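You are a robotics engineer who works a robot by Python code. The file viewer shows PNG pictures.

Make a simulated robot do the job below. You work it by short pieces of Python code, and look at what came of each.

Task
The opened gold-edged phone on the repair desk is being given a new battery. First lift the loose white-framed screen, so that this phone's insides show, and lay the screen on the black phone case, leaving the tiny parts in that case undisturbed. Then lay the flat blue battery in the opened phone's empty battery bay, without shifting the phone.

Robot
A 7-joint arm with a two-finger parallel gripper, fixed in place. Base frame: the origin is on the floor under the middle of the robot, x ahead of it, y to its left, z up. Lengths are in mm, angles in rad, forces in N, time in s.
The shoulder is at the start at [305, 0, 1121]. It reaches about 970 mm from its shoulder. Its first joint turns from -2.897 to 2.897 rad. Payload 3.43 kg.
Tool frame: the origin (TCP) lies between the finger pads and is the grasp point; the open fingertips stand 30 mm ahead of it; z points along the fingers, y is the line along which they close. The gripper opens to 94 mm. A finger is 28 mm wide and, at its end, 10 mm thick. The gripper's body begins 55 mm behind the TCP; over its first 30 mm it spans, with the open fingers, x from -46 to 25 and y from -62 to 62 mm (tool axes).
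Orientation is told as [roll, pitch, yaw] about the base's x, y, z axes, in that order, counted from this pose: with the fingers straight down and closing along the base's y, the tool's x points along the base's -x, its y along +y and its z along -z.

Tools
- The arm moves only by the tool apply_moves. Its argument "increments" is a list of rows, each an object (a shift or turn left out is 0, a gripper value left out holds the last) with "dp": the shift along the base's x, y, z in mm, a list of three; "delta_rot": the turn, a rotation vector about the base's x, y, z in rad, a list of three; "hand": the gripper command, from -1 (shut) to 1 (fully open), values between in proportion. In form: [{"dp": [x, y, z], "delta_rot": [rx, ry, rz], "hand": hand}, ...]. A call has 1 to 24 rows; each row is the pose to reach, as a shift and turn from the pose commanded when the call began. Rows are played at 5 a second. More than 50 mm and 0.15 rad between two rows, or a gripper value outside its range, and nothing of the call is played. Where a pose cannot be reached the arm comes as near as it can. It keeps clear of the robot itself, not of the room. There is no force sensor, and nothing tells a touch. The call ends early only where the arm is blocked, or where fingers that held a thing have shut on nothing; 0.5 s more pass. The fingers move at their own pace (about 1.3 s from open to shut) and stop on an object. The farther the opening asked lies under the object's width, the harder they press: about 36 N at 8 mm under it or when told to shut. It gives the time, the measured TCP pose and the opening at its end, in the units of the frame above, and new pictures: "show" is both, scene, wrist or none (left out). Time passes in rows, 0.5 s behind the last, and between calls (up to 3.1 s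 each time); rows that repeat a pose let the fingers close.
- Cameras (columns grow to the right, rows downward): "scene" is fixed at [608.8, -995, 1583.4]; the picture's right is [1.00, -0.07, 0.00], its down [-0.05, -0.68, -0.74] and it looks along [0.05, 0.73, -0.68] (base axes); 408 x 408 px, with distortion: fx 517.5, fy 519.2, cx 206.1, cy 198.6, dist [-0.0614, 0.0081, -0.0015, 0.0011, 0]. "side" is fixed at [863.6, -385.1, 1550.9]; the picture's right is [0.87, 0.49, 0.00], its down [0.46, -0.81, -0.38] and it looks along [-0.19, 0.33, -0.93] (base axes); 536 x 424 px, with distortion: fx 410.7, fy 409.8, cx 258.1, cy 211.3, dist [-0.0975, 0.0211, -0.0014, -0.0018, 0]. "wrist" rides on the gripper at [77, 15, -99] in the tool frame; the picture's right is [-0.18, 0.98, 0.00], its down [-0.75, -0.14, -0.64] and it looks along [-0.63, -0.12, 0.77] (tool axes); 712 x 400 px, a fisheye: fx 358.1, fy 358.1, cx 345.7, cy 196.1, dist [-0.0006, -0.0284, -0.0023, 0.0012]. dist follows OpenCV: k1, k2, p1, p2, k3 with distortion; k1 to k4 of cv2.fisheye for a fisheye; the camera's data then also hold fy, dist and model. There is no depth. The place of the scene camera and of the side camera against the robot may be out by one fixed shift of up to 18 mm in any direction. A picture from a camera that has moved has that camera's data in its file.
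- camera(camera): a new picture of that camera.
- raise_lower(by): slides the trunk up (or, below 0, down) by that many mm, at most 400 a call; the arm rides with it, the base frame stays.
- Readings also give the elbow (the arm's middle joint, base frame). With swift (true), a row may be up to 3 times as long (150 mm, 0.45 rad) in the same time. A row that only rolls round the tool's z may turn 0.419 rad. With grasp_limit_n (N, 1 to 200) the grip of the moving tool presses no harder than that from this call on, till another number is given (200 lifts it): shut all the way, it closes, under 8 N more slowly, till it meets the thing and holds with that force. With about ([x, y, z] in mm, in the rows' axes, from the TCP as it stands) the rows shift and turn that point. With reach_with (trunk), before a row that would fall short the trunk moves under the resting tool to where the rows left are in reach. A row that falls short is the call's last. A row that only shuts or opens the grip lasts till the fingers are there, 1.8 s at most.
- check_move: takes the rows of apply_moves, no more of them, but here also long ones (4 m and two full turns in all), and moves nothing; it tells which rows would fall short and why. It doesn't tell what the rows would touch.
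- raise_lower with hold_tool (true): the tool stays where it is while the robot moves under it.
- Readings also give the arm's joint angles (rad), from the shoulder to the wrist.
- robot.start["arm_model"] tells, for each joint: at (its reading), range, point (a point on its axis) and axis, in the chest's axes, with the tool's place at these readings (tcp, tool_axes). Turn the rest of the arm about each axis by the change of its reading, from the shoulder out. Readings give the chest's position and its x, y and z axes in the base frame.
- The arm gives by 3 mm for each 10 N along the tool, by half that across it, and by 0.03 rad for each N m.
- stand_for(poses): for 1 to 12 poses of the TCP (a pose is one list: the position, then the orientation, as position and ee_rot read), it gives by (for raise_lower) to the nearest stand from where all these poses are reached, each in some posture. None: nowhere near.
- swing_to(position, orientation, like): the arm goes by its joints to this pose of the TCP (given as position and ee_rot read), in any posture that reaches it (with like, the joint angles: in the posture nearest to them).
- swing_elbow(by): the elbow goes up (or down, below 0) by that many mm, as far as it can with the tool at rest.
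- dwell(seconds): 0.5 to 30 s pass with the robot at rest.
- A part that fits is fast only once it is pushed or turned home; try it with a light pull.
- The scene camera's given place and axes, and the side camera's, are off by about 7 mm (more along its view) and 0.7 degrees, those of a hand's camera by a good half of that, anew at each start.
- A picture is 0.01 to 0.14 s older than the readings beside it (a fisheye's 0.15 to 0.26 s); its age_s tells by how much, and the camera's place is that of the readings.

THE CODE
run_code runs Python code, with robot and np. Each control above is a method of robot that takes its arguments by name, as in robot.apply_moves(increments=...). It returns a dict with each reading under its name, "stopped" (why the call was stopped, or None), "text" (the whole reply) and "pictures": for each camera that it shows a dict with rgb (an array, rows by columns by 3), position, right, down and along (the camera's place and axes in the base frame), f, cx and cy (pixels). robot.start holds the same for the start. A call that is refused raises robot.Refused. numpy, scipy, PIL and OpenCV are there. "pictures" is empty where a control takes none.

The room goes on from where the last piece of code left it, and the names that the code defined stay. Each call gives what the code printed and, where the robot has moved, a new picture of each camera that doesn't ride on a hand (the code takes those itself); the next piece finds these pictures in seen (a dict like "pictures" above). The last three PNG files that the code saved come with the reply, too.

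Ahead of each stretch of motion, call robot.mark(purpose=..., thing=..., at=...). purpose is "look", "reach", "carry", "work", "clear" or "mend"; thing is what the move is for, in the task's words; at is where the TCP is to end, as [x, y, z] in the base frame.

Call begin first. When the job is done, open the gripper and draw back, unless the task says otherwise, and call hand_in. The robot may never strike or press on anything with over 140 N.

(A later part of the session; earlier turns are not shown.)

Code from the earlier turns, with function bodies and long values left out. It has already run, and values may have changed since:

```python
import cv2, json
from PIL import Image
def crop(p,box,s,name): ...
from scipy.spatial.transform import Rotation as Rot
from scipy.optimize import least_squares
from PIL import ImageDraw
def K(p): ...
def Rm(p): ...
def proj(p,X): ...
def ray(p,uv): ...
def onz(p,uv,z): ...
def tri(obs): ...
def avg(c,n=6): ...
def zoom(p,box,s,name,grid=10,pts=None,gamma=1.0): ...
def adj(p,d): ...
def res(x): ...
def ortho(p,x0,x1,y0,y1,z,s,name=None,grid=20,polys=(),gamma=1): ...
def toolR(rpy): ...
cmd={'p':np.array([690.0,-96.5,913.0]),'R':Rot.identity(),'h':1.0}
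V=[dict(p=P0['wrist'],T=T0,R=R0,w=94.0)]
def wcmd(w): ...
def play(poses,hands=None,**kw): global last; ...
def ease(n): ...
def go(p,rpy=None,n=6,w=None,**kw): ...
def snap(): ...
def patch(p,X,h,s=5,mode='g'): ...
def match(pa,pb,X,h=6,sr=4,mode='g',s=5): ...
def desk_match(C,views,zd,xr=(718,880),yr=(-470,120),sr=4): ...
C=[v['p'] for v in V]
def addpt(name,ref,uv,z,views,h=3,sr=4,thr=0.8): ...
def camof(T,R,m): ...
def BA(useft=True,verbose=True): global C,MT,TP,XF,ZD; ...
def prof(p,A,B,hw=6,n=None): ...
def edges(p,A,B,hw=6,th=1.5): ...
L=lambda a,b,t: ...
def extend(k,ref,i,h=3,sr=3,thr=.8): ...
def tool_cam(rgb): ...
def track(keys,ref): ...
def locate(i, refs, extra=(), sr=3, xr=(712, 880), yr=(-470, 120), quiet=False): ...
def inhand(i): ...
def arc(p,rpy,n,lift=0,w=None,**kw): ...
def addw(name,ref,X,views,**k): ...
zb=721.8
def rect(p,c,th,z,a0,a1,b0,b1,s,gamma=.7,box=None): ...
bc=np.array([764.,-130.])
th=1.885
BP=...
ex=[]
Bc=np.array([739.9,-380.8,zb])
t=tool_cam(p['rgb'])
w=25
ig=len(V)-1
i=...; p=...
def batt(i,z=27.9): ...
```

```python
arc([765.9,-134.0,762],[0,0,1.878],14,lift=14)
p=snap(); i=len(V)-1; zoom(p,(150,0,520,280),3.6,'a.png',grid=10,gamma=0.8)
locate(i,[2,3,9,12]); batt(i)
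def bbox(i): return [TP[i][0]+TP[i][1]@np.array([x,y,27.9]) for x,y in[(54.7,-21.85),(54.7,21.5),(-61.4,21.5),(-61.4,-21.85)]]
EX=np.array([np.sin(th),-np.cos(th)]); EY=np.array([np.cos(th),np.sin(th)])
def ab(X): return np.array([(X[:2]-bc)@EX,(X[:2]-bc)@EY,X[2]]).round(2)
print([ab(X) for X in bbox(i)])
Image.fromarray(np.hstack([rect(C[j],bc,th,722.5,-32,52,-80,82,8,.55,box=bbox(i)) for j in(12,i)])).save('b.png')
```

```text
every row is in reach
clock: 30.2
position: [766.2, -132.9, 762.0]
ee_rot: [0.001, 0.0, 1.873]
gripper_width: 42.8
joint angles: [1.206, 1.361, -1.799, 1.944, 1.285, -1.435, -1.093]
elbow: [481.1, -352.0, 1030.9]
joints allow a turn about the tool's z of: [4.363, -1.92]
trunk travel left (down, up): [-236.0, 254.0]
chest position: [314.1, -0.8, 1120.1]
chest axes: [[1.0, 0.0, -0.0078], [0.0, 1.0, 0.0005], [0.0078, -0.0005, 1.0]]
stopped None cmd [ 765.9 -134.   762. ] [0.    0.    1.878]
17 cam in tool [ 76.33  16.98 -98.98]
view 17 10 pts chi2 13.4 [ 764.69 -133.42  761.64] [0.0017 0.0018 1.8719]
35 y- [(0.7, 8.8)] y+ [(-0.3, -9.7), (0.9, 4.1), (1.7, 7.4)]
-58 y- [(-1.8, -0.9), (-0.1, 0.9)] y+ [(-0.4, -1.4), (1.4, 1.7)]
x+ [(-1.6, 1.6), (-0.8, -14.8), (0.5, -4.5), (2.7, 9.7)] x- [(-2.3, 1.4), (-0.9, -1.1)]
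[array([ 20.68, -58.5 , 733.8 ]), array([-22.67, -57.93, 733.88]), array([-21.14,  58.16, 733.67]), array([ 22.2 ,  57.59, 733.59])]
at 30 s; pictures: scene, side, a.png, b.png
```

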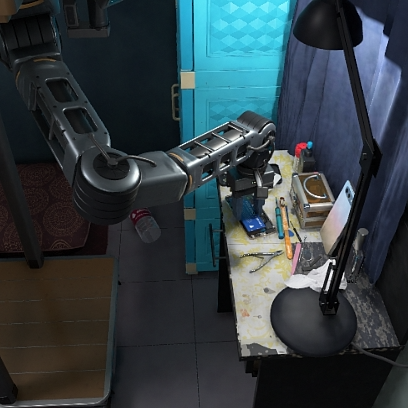

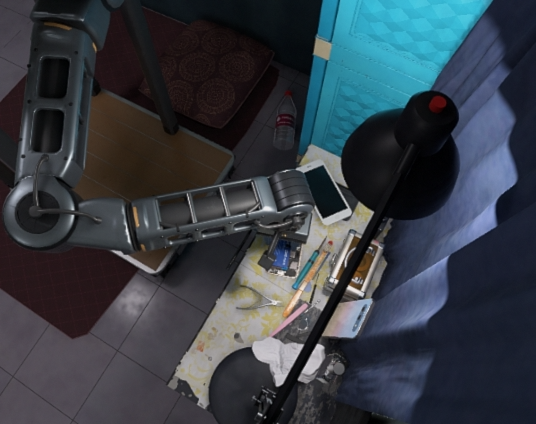

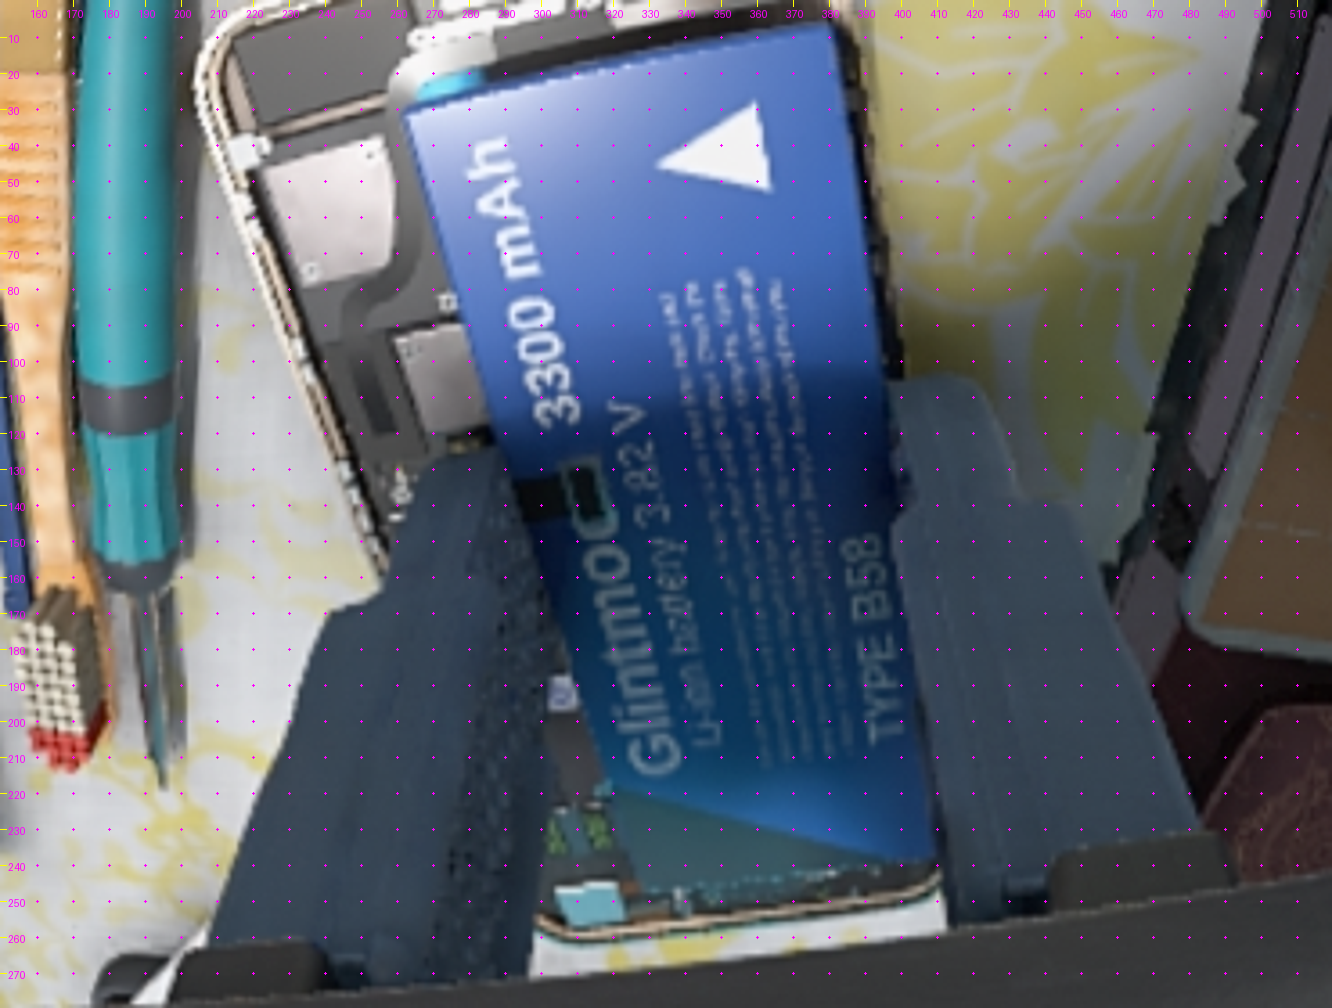

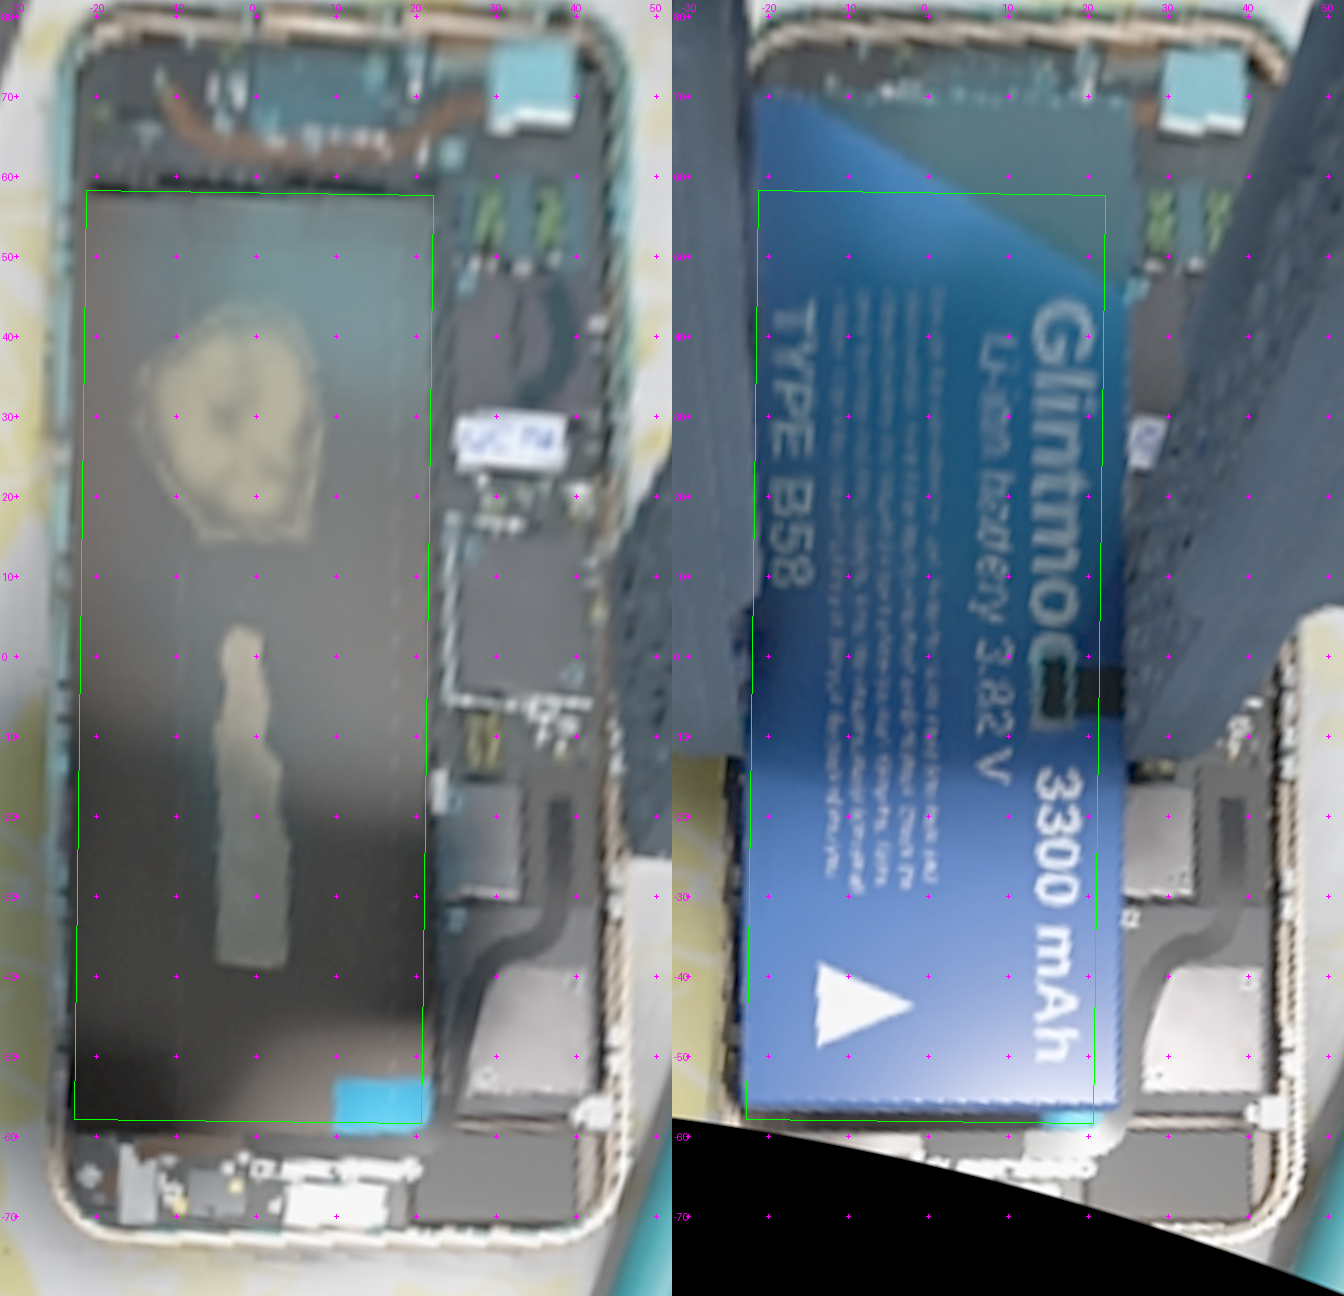

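```python
def W(a,b,z): return np.r_[bc+a*EX+b*EY,z]
for b0,b1 in[(-57,-48),(-45,-30),(-12,5),(10,30),(35,55)]:
    print(b0,b1,'left',edges(C[12],W(-23,b0,723.5),W(-23,b1,723.5),4,.8),'right',edges(C[12],W(22,b0,722),W(22,b1,722),2,.4))
print('v3 right',edges(C[3],W(22,-51,722),W(22,-35,722),2,.4),'v9',edges(C[9],W(22,42,722),W(22,58,722),2,.4),edges(C[9],W(-23,32,723.5),W(-23,50,723.5),4,.6))
print('ends',edges(C[12],W(20,-59,722),W(0,-59,722),3,.5),edges(C[12],W(18,60,722),W(-18,60,722),3,.4),edges(C[9],W(18,60,722),W(-18,60,722),2,.4))
PF=[(W(33,-23,722),7),(W(36,-42,721.7),6),(W(34,-54,721.7),6),(W(35,71,723),6),(W(42,-66,723.5),5),(W(12,79,723.5),4),(W(30,55,722.5),3)]
def phone_loc(i):
    ex=[]
    for X,h in PF:
        u,sc=match(C[12],C[i],X,h,2.5 if False else 2)
        if u is not None: print(ab(X),(ab(onz(C[i],u,X[2])[0])-ab(X)).round(2),round(float(sc),2))
        if sc>.8: ex.append((X,u))
    for k,h in [('plate',3),('plate2',3)]:
        u,sc=match(C[3],C[i],XF[k],h,2)
        if sc>.9: ex.append((XF[k],u)); print(k,(ab(onz(C[i],u,XF[k][2])[0])-ab(XF[k])).round(2))
    locate(i,[12,2,3],extra=ex); print([ab(X) for X in bbox(i)])
    print('left rim',edges(C[i],W(-23,-50,723.5),W(-23,-30,723.5),4,.8))
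    a=tool_cam(V[16]['p']['rgb']); b=tool_cam(V[i]['p']['rgb'])
    for X,h in[([43,8,27.9],7),([-30,14,27.9],4),([-28,-12,27.9],5)]:
        u,sc=match(a,b,np.array(X,float),h,2); print('in hand',None if u is None else (u-proj(a,X)[0]).round(2),sc)
phone_loc(17)
```

```text
-57 -48 left [(-3.1, -1.1), (-0.7, -4.3)] right [(0.0, -6.9), (1.3, 2.8)]
-45 -30 left [(-0.8, -3.7)] right [(1.3, 0.8)]
-12 5 left [(-0.6, -3.9)] right [(-0.3, -2.6), (1.6, 4.6)]
10 30 left [(-3.6, -1.7), (-0.5, -4.7)] right [(-0.3, -1.9), (1.6, 2.5)]
35 55 left [(-3.4, -3.0), (-0.4, -4.7)] right [(0.0, -2.4)]
v3 right [(-1.7, -1.9), (-1.0, 1.0), (0.0, -14.8), (1.2, 8.7)] v9 [(0.8, 1.3)] [(-3.8, 0.9), (-2.4, -15.0), (-1.2, 19.3), (0.2, -17.7), (1.6, 1.6), (2.7, -1.1)]
ends [(-2.6, 0.8), (-1.6, -0.5), (-0.4, 4.6), (1.1, -0.6)] [(-2.0, -3.1), (0.1, 1.5), (2.5, 0.8)] [(0.2, 1.6), (1.6, 1.9)]
[ 33. -23. 722.] [0.   0.35 0.  ] 0.81
[ 36.  -42.  721.7] [-0.51 -0.04  0.  ] 0.89
[ 34.  -54.  721.7] [-0.37  0.38  0.  ] 0.95
[ 35.  71. 723.] [-0.08 -0.84  0.  ] 0.93
[ 42.  -66.  723.5] [0.1 0.1 0. ] 0.89
[ 12.   79.  723.5] [ 0.94 -0.54  0.  ] 0.89
[ 30.   55.  722.5] [-0.09 -1.95  0.  ] 0.45
plate [-0.19 -0.08  0.  ]
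plate2 [-0.24  0.23  0.  ]
view 17 18 pts chi2 40.5 [ 764.71 -133.64  761.89] [0.0023 0.0011 1.8731]
[array([ 20.69, -58.67, 734.  ]), array([-22.66, -58.16, 734.1 ]), array([-21.28,  57.94, 733.98]), array([ 22.06,  57.42, 733.88])]
left rim [(-3.7, -1.3), (-2.6, -7.0), (-1.6, -4.3), (-0.2, 8.6)]
in hand [-0.11 -0.01] 0.98599666
in hand [-0.02 -0.  ] 0.99168646
in hand [ 0.07 -0.08] 0.94771355
at 30 s; pictures: none, as the robot has not moved
```

```python
go([765.6,-133.5,753.8],[-0.001,0,1.887],n=5)
p=snap(); i=len(V)-1; zoom(p,(150,0,520,280),3.6,'a.png',grid=10,gamma=0.8)
locate(i,[17]); phone_loc(i)
Image.fromarray(np.hstack([rect(C[j],bc,th,722.5,-32,52,-80,82,8,.55,box=bbox(i)) for j in(12,i)])).save('b.png')
```

```text
clock: 31.3
position: [763.9, -131.8, 755.0]
ee_rot: [0.004, -0.001, 1.882]
gripper_width: 42.8
joint angles: [1.204, 1.354, -1.81, 1.937, 1.276, -1.429, -1.103]
elbow: [482.3, -351.5, 1025.9]
joints allow a turn about the tool's z of: [4.363, -1.92]
trunk travel left (down, up): [-236.0, 254.0]
chest position: [314.0, -0.7, 1120.3]
chest axes: [[1.0, 0.0, -0.0077], [0.0, 1.0, 0.0005], [0.0077, -0.0005, 1.0]]
stopped None cmd [ 765.6 -133.5  753.8] [-0.001  0.     1.887]
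18 cam in tool [  77.19   15.81 -100.01]
view 18 54 pts chi2 15.1 [ 764.46 -131.97  754.62] [ 0.0039 -0.0003  1.8822]
[ 33. -23. 722.] [0.1  0.26 0.  ] 0.77
[ 36.  -42.  721.7] [-0.46 -0.12  0.  ] 0.89
[ 34.  -54.  721.7] [-0.17  0.28  0.  ] 0.95
[ 35.  71. 723.] [-0.11 -0.82  0.  ] 0.92
[ 42.  -66.  723.5] [ 0.19 -0.1   0.  ] 0.88
[ 30.   55.  722.5] [-0.28  0.67  0.  ] 0.63
plate [ 0.   -0.09  0.  ]
plate2 [-0.13  0.21  0.  ]
view 18 19 pts chi2 38.2 [ 764.33 -132.13  755.06] [ 0.005  -0.0004  1.8818]
[array([ 21.19, -56.88, 727.03]), array([-22.16, -56.75, 727.25]), array([-21.79,  59.35, 727.29]), array([ 21.56,  59.21, 727.08])]
left rim [(-3.7, -1.3), (-2.9, 6.7), (-1.7, 6.6), (-0.7, -21.9), (0.5, 10.0)]
in hand [-0.11 -0.01] 0.98645276
in hand [-0.02  0.  ] 0.9927086
in hand [ 0.07 -0.09] 0.94283354
at 31 s; pictures: scene, side, a.png, b.png
```

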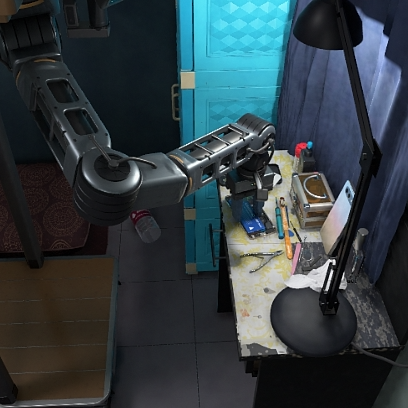

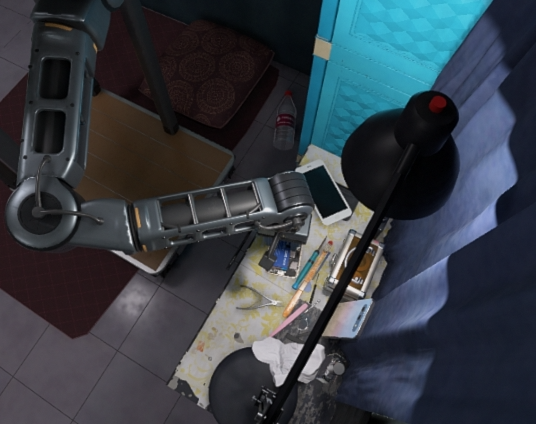

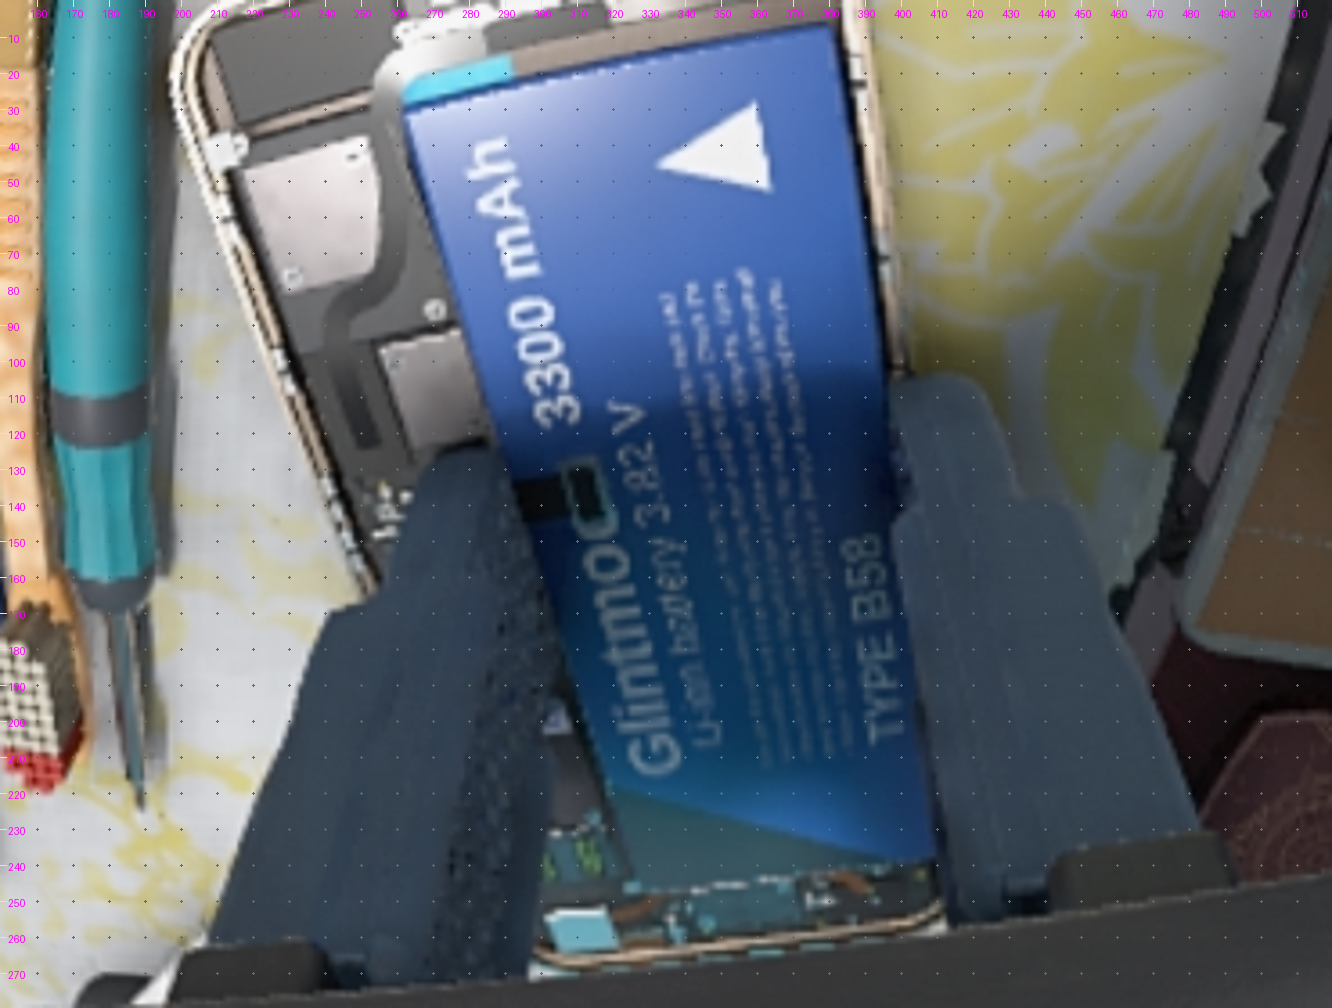

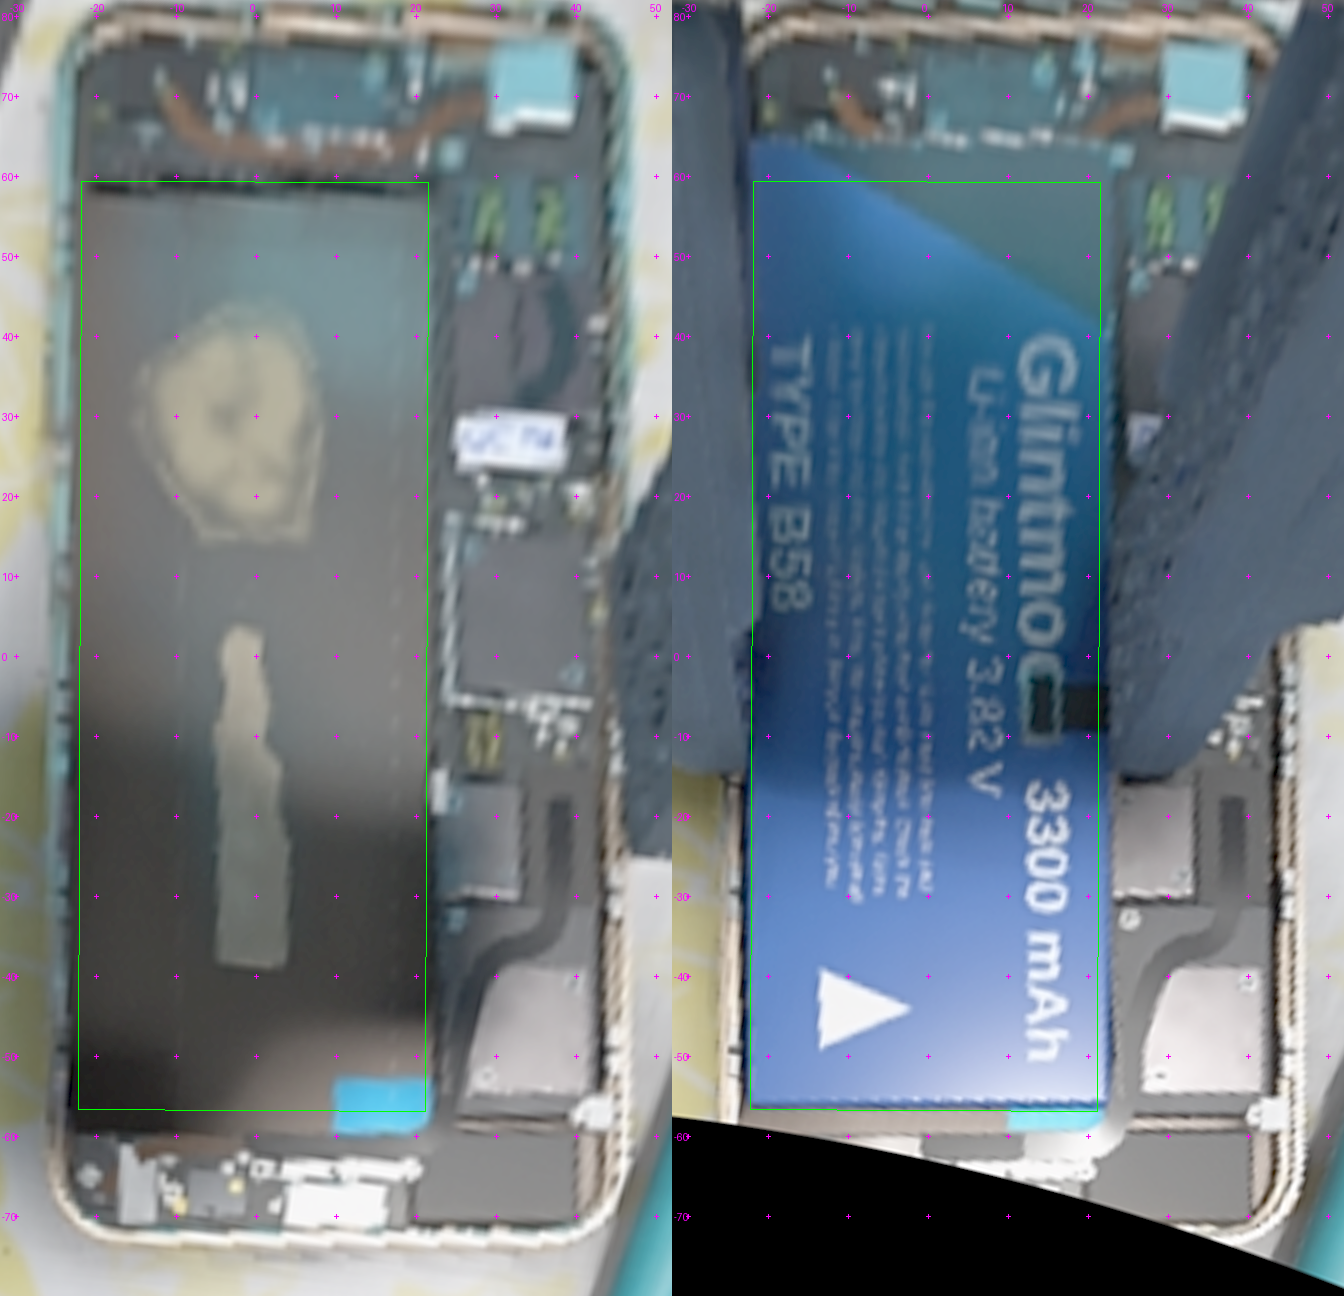

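```python
d=-0.8*EY-0.2*EX
go(cmd['p']+np.r_[d,-0.5],n=2)
p=snap(); i=len(V)-1
locate(i,[17,18]); print([ab(X) for X in bbox(i)]); phone_loc(i)
Image.fromarray(np.hstack([rect(C[j],bc,th,722.5,-32,52,-80,82,8,.55,box=bbox(i)) for j in(12,i)])).save('b.png')
```

```text
clock: 31.8
position: [763.8, -131.7, 755.0]
ee_rot: [0.002, 0.0, 1.889]
gripper_width: 42.7
joint angles: [1.206, 1.354, -1.81, 1.939, 1.274, -1.428, -1.108]
elbow: [482.3, -351.5, 1025.9]
joints allow a turn about the tool's z of: [4.363, -1.92]
trunk travel left (down, up): [-236.0, 254.0]
chest position: [313.9, -0.7, 1120.2]
chest axes: [[1.0, 0.0, -0.0076], [0.0, 1.0, 0.0004], [0.0076, -0.0004, 1.0]]
stopped None cmd [ 765.66 -134.32  753.3 ] [-0.001  0.     1.887]
19 cam in tool [ 76.87  15.51 -98.57]
view 19 55 pts chi2 15.4 [ 764.18 -131.98  754.83] [0.0024 0.0013 1.8863]
[array([ 21.41, -56.64, 726.95]), array([-21.94, -56.7 , 727.05]), array([-22.09,  59.4 , 726.9 ]), array([ 21.26,  59.46, 726.8 ])]
[ 33. -23. 722.] [-0.03  0.34  0.  ] 0.77
[ 36.  -42.  721.7] [-0.72 -0.14  0.  ] 0.88
[ 34.  -54.  721.7] [-0.18  0.26  0.  ] 0.95
[ 35.  71. 723.] [-0.36 -0.7   0.  ] 0.93
[ 42.  -66.  723.5] [-0.02 -0.42  0.  ] 0.85
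[ 30.   55.  722.5] [-0.36 -1.24  0.  ] 0.58
plate [-0.17 -0.05  0.  ]
plate2 [-0.26  0.2   0.  ]
view 19 18 pts chi2 41.9 [ 764.33 -131.96  754.58] [0.002  0.0002 1.8875]
[array([ 21.63, -56.62, 726.65]), array([-21.72, -56.73, 726.74]), array([-22.01,  59.37, 726.71]), array([ 21.34,  59.48, 726.62])]
left rim [(-3.6, -1.5), (-2.7, 7.7), (-1.4, 6.8), (-0.5, -22.8), (0.9, 10.2)]
in hand [-0.13 -0.01] 0.98674464
in hand [-0.02 -0.  ] 0.9929041
in hand [ 0.07 -0.08] 0.94366467
at 32 s; pictures: scene, side, b.png
```

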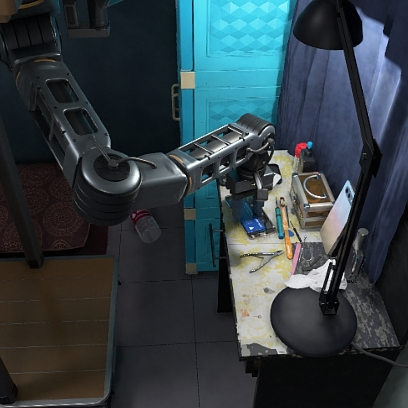

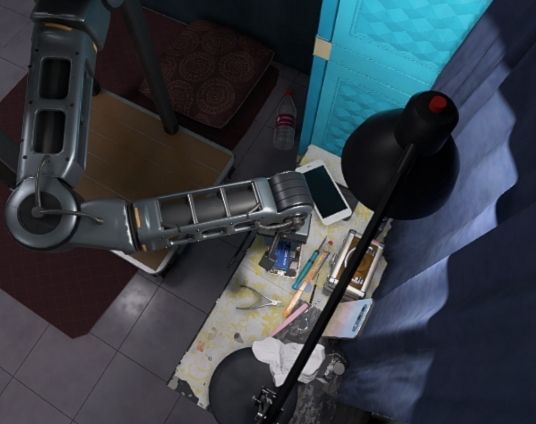

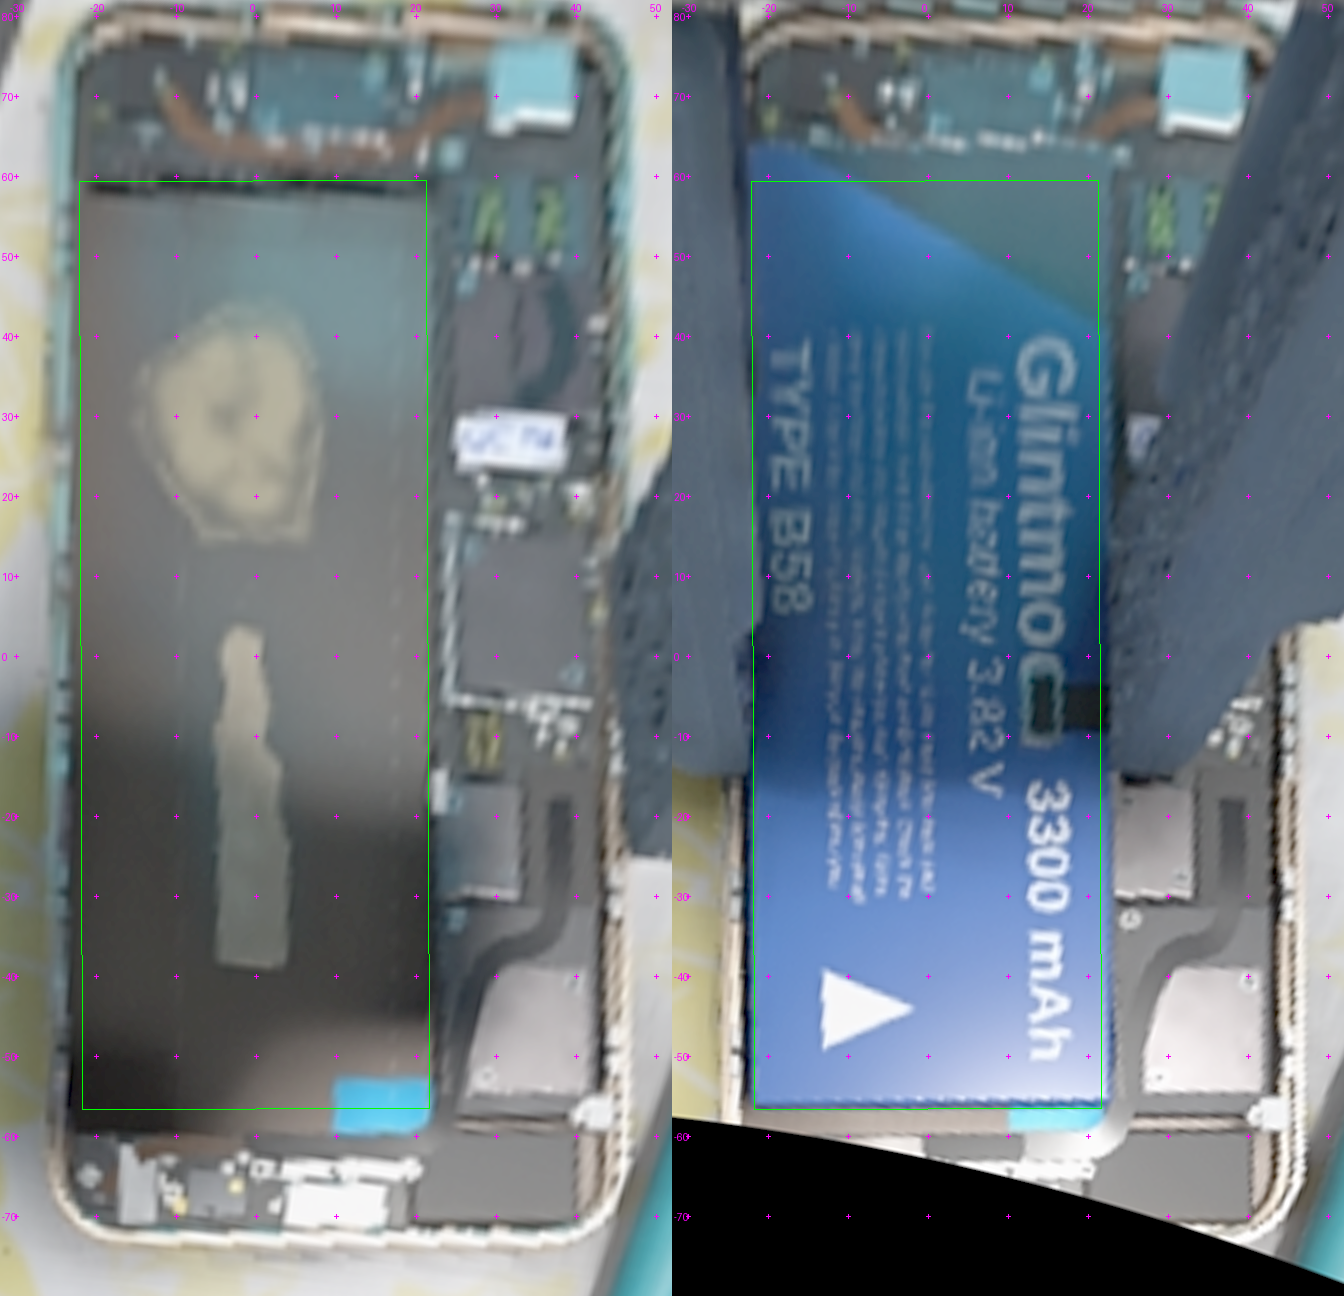

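```python
d=-0.3*EY-0.3*EX
go(cmd['p']+np.r_[d,1.1],[-0.001,0,1.884],n=2)
p=snap(); i=len(V)-1
locate(i,[17,18]); print([ab(X) for X in bbox(i)]); phone_loc(i)
Image.fromarray(np.hstack([rect(C[j],bc,th,722.5,-32,52,-80,82,8,.55,box=bbox(i)) for j in(12,i)])).save('b.png')
```

```text
clock: 32.5
position: [765.5, -133.3, 755.0]
ee_rot: [0.002, -0.002, 1.883]
gripper_width: 42.7
joint angles: [1.208, 1.354, -1.808, 1.937, 1.278, -1.428, -1.105]
elbow: [479.7, -350.0, 1024.9]
joints allow a turn about the tool's z of: [4.363, -1.92]
trunk travel left (down, up): [-236.0, 254.0]
chest position: [314.0, -0.7, 1120.0]
chest axes: [[1.0, 0.0, -0.0077], [0.0, 1.0, 0.0004], [0.0077, -0.0004, 1.0]]
stopped None cmd [ 765.46 -134.7   754.4 ] [-0.001  0.     1.884]
20 cam in tool [  76.27   16.9  -100.32]
view 20 47 pts chi2 56.1 [ 764.15 -132.34  754.99] [ 0.0019 -0.0009  1.8894]
[array([ 21.46, -56.85, 727.  ]), array([-21.89, -57.04, 727.08]), array([-22.4 ,  59.06, 727.18]), array([ 20.95,  59.25, 727.1 ])]
[ 33. -23. 722.] [-0.15  0.07  0.  ] 0.77
[ 36.  -42.  721.7] [-0.77 -0.47  0.  ] 0.88
[ 34.  -54.  721.7] [-0.46 -0.07  0.  ] 0.95
[ 35.  71. 723.] [-0.39 -0.69  0.  ] 0.96
[ 42.  -66.  723.5] [-0.09 -0.57  0.  ] 0.85
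[ 30.   55.  722.5] [-0.23 -1.15  0.  ] 0.55
plate [-0.3  -0.38  0.  ]
plate2 [-0.43 -0.11  0.  ]
view 20 17 pts chi2 67.9 [ 764.25 -131.97  755.09] [ 0.0032 -0.0013  1.8855]
[array([ 21.42, -56.61, 727.05]), array([-21.93, -56.63, 727.18]), array([-21.99,  59.47, 727.33]), array([ 21.36,  59.49, 727.19])]
left rim [(-3.8, -0.8), (-3.0, 7.3), (-1.8, 7.4), (-0.8, -23.4), (0.7, 10.3)]
in hand [-0.12 -0.01] 0.9868947
in hand [-0.03  0.01] 0.99203706
in hand [ 0.07 -0.08] 0.9465361
at 33 s; pictures: scene, side, b.png
```

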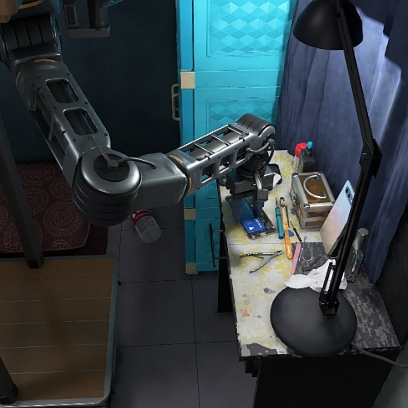

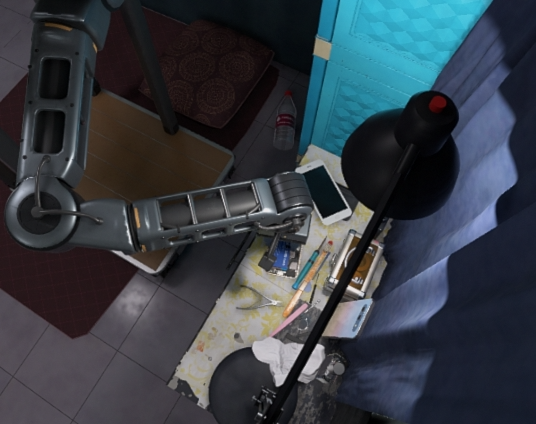

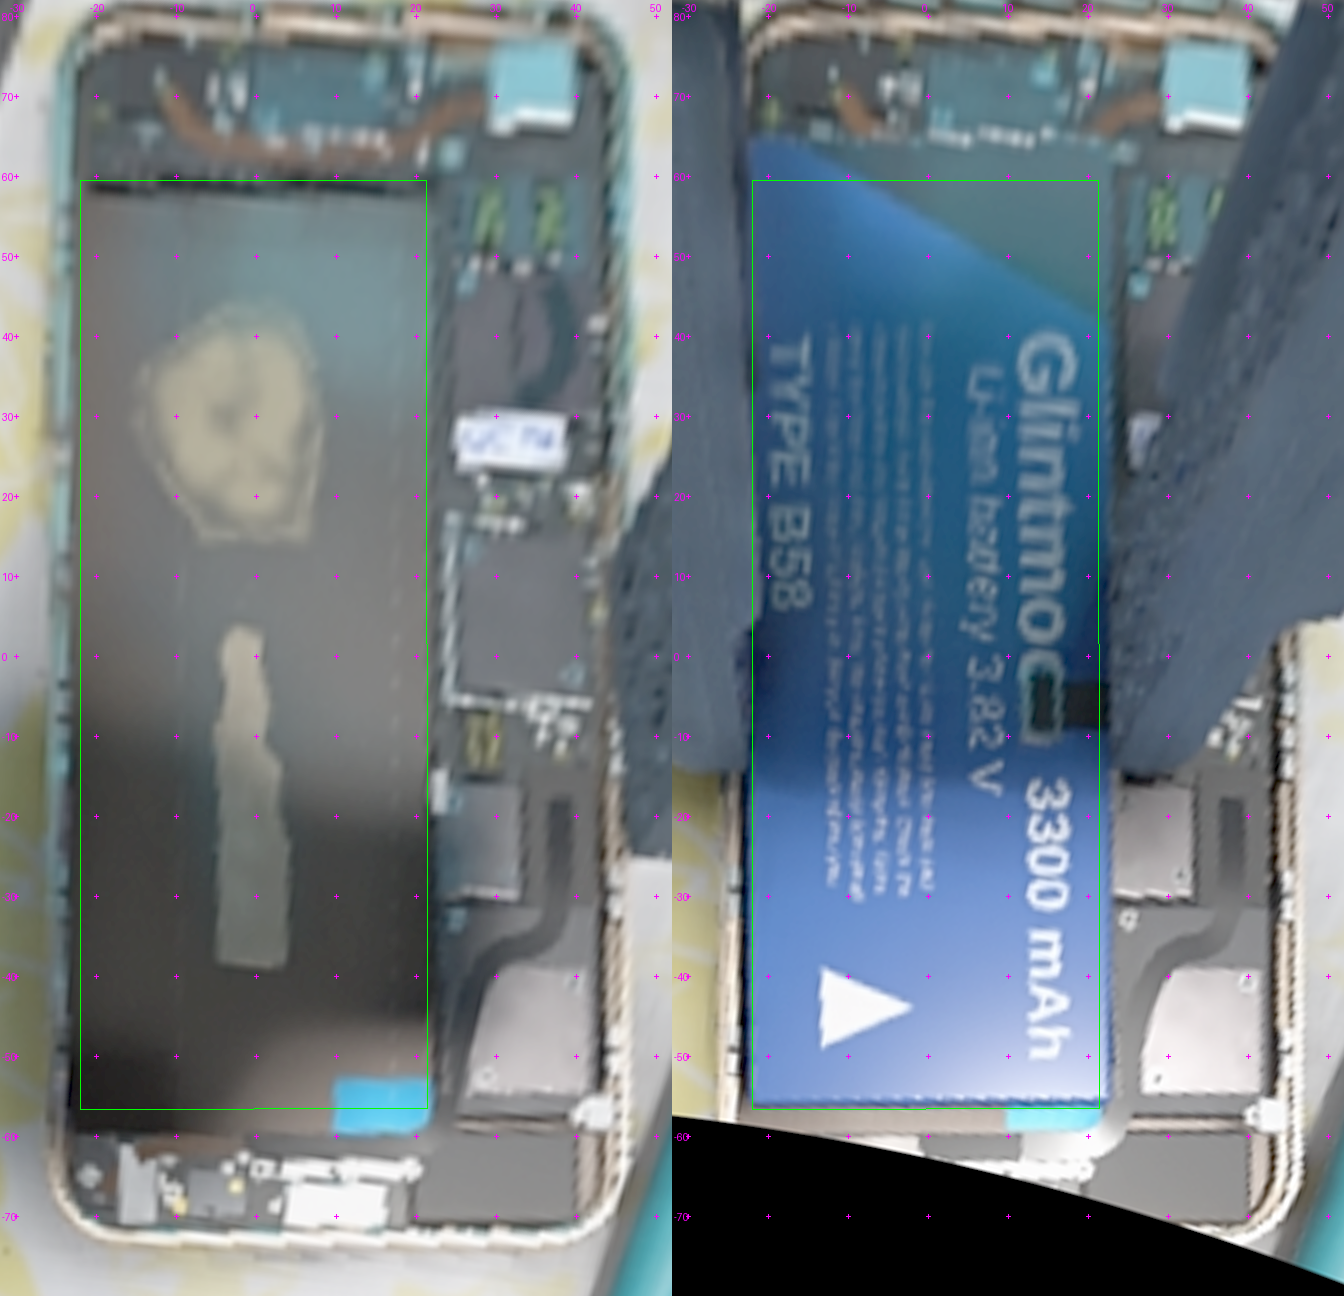

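```python
def rel(ref,i):
    Xs=[];us=[]
    for x in range(714,880,5):
        for y in range(-200,-20,5):
            X=np.array([x,y,ZD]); a_,b_,_=ab(X)
            if -31<a_<52 and -78<b_<86: continue
            u=proj(C[i],X)[0]; u2=proj(C[ref],X)[0]
            if not(10<u[1]<290 and 10<u2[1]<290): continue
            A,g=patch(C[ref],X,4,5,'y')
            if not(g.min()>110 and A.std()>0.025 and A.max()<.55 and A.min()>-.08): continue
            u,sc=match(C[ref],C[i],X,4,2,'y')
            if sc>.95: Xs.append(X);us.append(u)
    def f(d):
        c=camof(TP[i][0]+d[:3],Rot.from_rotvec(d[3:]).as_matrix()@TP[i][1],MT); e=(proj(c,Xs)-np.array(us)).ravel()/.2
        return np.r_[d[:3]/2,d[3:]/.01,e/(1+e*e/4)**.25]
    s=least_squares(f,np.zeros(6),x_scale=[1,1,1,.003,.003,.003]); d=s.x
    T,R=TP[i][0]+d[:3],Rot.from_rotvec(d[3:]).as_matrix()@TP[i][1]; c=dict(camof(T,R,MT),rgb=V[i]['p']['rgb'])
    print(i,len(Xs),round(2*s.cost,1),T.round(2),Rot.from_matrix(R@np.diag([-1.,1,-1])).as_euler('xyz').round(4))
    for X,h in [(W(33,-30,722),3),(W(36,-42,721.7),5),(W(32,-54,721.7),4),(W(35,71,723),5),(W(42,-64,723.5),4),(W(-5,78,723.5),4)]:
        u,sc=match(C[ref],c,X,h,2)
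        if u is not None: print('   ',ab(X),(ab(onz(c,u,X[2])[0])-ab(X)).round(2),round(float(sc),2))
    return c
for j in(18,19,20): rel(17,j)
```

```text
18 97 55.6 [ 764.41 -132.01  754.59] [ 0.0034 -0.0006  1.882 ]
    [ 33. -30. 722.] [0.03 0.04 0.  ] 0.99
    [ 36.  -42.  721.7] [-0.13 -0.05  0.  ] 1.0
    [ 32.  -54.  721.7] [0.   0.02 0.  ] 0.99
    [ 35.  71. 723.] [0.12 0.13 0.  ] 0.9
    [ 42.  -64.  723.5] [-0.13 -0.22  0.  ] 0.96
    [ -5.   78.  723.5] [ 0.45 -0.16  0.  ] 0.29
19 99 102.5 [ 764.33 -131.89  754.54] [0.0025 0.0006 1.8866]
    [ 33. -30. 722.] [-0.06  0.06  0.  ] 0.97
    [ 36.  -42.  721.7] [-0.16 -0.04  0.  ] 0.99
    [ 32.  -54.  721.7] [-0.13  0.03  0.  ] 1.0
    [ 35.  71. 723.] [-0.06 -0.22  0.  ] 0.9
    [ 42.  -64.  723.5] [-0.03  0.31  0.  ] 0.95
    [ -5.   78.  723.5] [ 0.11 -0.23  0.  ] 0.27
20 98 64.1 [ 764.28 -132.24  754.64] [ 0.0014 -0.0005  1.8903]
    [ 33. -30. 722.] [-0.09 -0.28  0.  ] 0.99
    [ 36.  -42.  721.7] [-0.29 -0.33  0.  ] 1.0
    [ 32.  -54.  721.7] [ 0.19 -0.3   0.  ] 0.99
    [ 35.  71. 723.] [-0.23 -0.47  0.  ] 0.91
    [ 42.  -64.  723.5] [-0.18 -0.38  0.  ] 0.97
at 33 s; pictures: none, as the robot has not moved
```

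```python
go([765.45,-134.3,755.7],[-0.001,0,1.882],n=1)
p=snap(); i=len(V)-1
locate(i,[17,18]); C[i]=rel(17,i); phone_loc(i)
Image.fromarray(np.hstack([rect(C[j],bc,th,722.5,-32,52,-80,82,8,.55,box=bbox(i)) for j in(12,i)])).save('b.png')
```

```text
clock: 32.9
position: [765.4, -133.4, 755.0]
ee_rot: [0.002, -0.002, 1.883]
gripper_width: 42.7
joint angles: [1.208, 1.354, -1.808, 1.937, 1.276, -1.428, -1.105]
elbow: [478.6, -353.0, 1023.8]
joints allow a turn about the tool's z of: [4.363, -1.92]
trunk travel left (down, up): [-236.0, 254.0]
chest position: [314.1, -0.7, 1120.1]
chest axes: [[1.0, 0.0, -0.0077], [0.0, 1.0, 0.0005], [0.0077, -0.0005, 1.0]]
stopped None cmd [ 765.45 -134.3   755.7 ] [-0.001  0.     1.882]
21 cam in tool [  76.27   16.9  -100.42]
view 21 48 pts chi2 20.3 [ 764.12 -133.14  754.96] [ 0.0034 -0.0006  1.8813]
21 94 66.7 [ 764.24 -133.05  754.59] [ 0.0029 -0.0015  1.8817]
    [ 33. -30. 722.] [-0.49 -0.82  0.  ] 0.99
    [ 36.  -42.  721.7] [-0.65 -0.88  0.  ] 1.0
    [ 32.  -54.  721.7] [-0.67 -0.83  0.  ] 1.0
    [ 35.  71. 723.] [-0.3  -0.67  0.  ] 0.9
    [ 42.  -64.  723.5] [-0.54 -0.59  0.  ] 0.96
    [ -5.   78.  723.5] [-0.22 -0.97  0.  ] 0.27
[ 33. -23. 722.] [-0.44 -0.61  0.  ] 0.77
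[ 36.  -42.  721.7] [-1.12 -1.04  0.  ] 0.89
[ 34.  -54.  721.7] [-0.74 -0.63  0.  ] 0.95
[ 35.  71. 723.] [-0.57 -1.66  0.  ] 0.92
[ 42.  -66.  723.5] [-0.44 -1.18  0.  ] 0.87
[ 30.   55.  722.5] [-0.68 -0.35  0.  ] 0.61
plate [-0.62 -0.96  0.  ]
plate2 [-0.66 -0.62  0.  ]
view 21 15 pts chi2 93.5 [ 764.43 -132.69  754.59] [ 0.0046 -0.0005  1.8813]
[array([ 21.1 , -57.46, 726.56]), array([-22.25, -57.3 , 726.76]), array([-21.82,  58.8 , 726.82]), array([ 21.53,  58.64, 726.62])]
left rim [(-3.8, -1.0), (-3.0, 7.2), (-1.7, 6.6), (-0.8, -22.0), (0.5, 10.1)]
in hand [-0.11 -0.01] 0.98584855
in hand [-0.03  0.01] 0.9925417
in hand [ 0.07 -0.08] 0.9439315
at 33 s; pictures: scene, side, b.png
```

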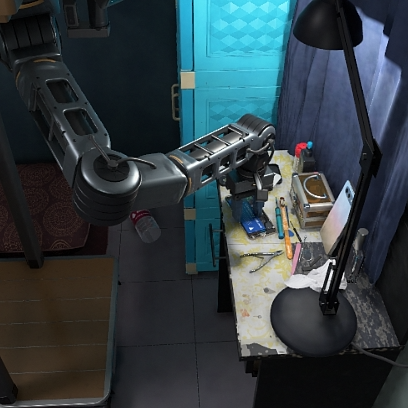

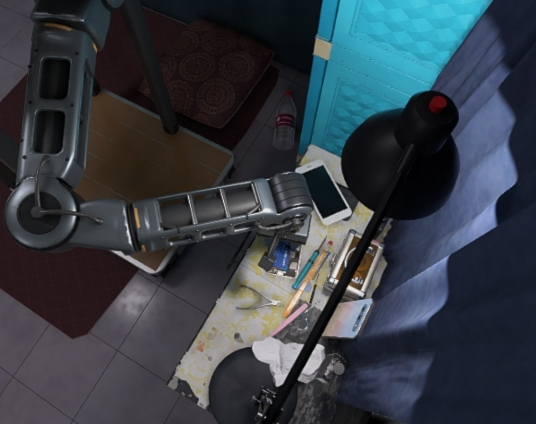

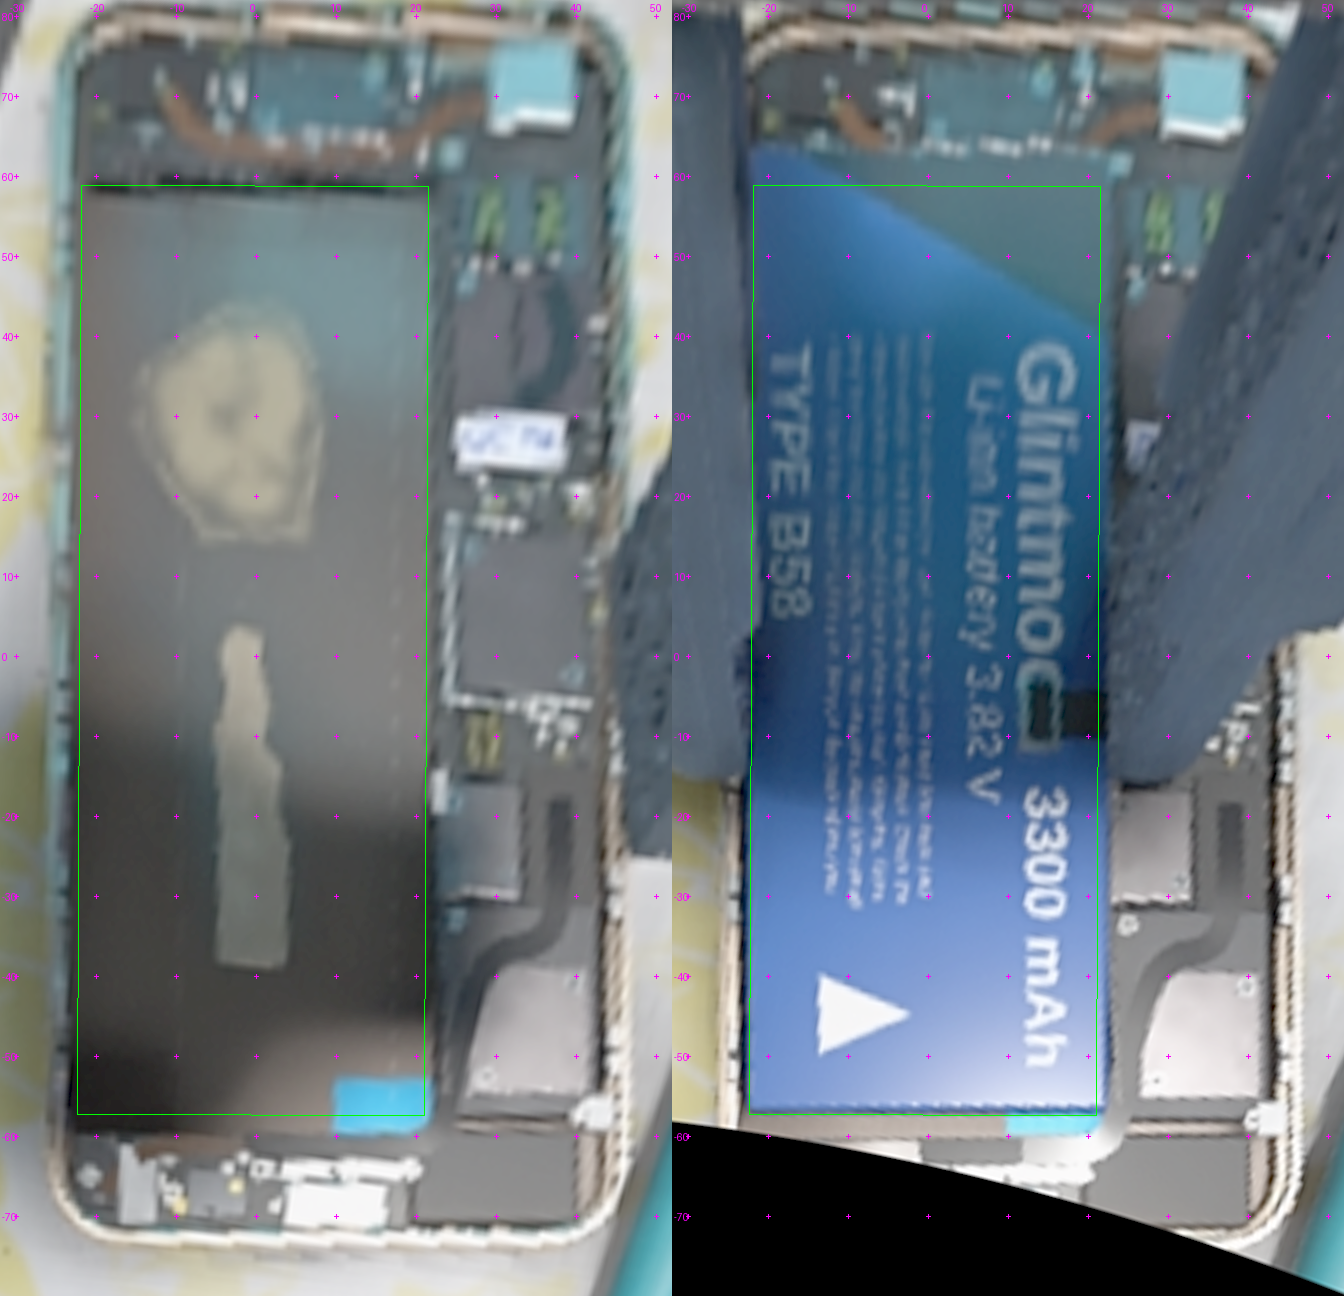

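```python
go([765.45,-134.3,756.8],n=1)
p=snap(); i=len(V)-1
locate(i,[17,18]); C[i]=rel(17,i); print([ab(X) for X in bbox(i)])
for j in (18,21,i):
    t=tool_cam(V[j]['p']['rgb']); print(j,'rim',edges(t,[45,22,30],[25,22,30],4,.8),'near',edges(t,[56,-20,32],[56,-13,32],4,.8),'board',edges(t,[45,-42,33],[40,-42,33],3,.8))
zoom(p,(150,0,520,280),3.6,'a.png',grid=10,gamma=0.8)
```

```text
clock: 33.4
position: [763.5, -133.7, 756.7]
ee_rot: [0.001, 0.0, 1.881]
gripper_width: 42.8
joint angles: [1.21, 1.354, -1.806, 1.941, 1.276, -1.429, -1.103]
elbow: [478.6, -353.0, 1023.8]
joints allow a turn about the tool's z of: [4.363, -1.92]
trunk travel left (down, up): [-236.0, 254.0]
chest position: [314.1, -0.8, 1120.1]
chest axes: [[1.0, 0.0, -0.0077], [0.0, 1.0, 0.0005], [0.0077, -0.0005, 1.0]]
stopped None cmd [ 765.45 -134.3   756.8 ] [-0.001  0.     1.882]
22 cam in tool [ 76.58  14.77 -98.09]
view 22 52 pts chi2 18.5 [ 763.95 -133.49  755.11] [0.0027 0.0006 1.8809]
22 92 47.2 [ 764.11 -133.39  754.71] [ 0.0024 -0.0006  1.8815]
    [ 33. -30. 722.] [-0.55 -0.86  0.  ] 0.98
    [ 36.  -42.  721.7] [-0.66 -0.88  0.  ] 1.0
    [ 32.  -54.  721.7] [-0.67 -0.83  0.  ] 1.0
    [ 35.  71. 723.] [-0.51 -0.64  0.  ] 0.96
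    [ 42.  -64.  723.5] [-0.6  -0.68  0.  ] 0.96
    [ -5.   78.  723.5] [-1.07 -0.91  0.  ] 0.2
[array([ 20.43, -58.11, 727.18]), array([-22.92, -57.93, 727.3 ]), array([-22.45,  58.17, 727.23]), array([ 20.9 ,  57.99, 727.11])]
18 rim [(-0.2, -9.5), (0.9, 20.5), (1.9, -7.1), (3.1, -5.6)] near [(-3.4, 2.0), (-2.5, -19.3), (-1.5, 16.3), (0.8, -1.8), (1.5, 4.2)] board [(-2.7, -18.2), (-1.5, 7.6), (-0.6, 10.6)]
21 rim [(-0.2, -9.6), (1.0, 20.7), (1.9, -6.9), (3.1, -6.1)] near [(-3.4, 2.0), (-2.5, -19.7), (-1.5, 16.2), (0.7, -1.3), (1.5, 4.2)] board [(-2.7, -19.8), (-1.5, 7.9), (-0.6, 10.9)]
22 rim [(-0.3, -9.5), (0.8, 21.3), (1.8, -6.7), (2.9, -6.6), (3.8, 1.0)] near [(-3.4, 2.0), (-2.5, -19.4), (-1.5, 15.1), (0.4, -1.6), (1.2, 5.6)] board [(-2.7, -13.3), (-1.7, 7.5), (-0.7, 10.4)]
at 33 s; pictures: scene, side, a.png
```

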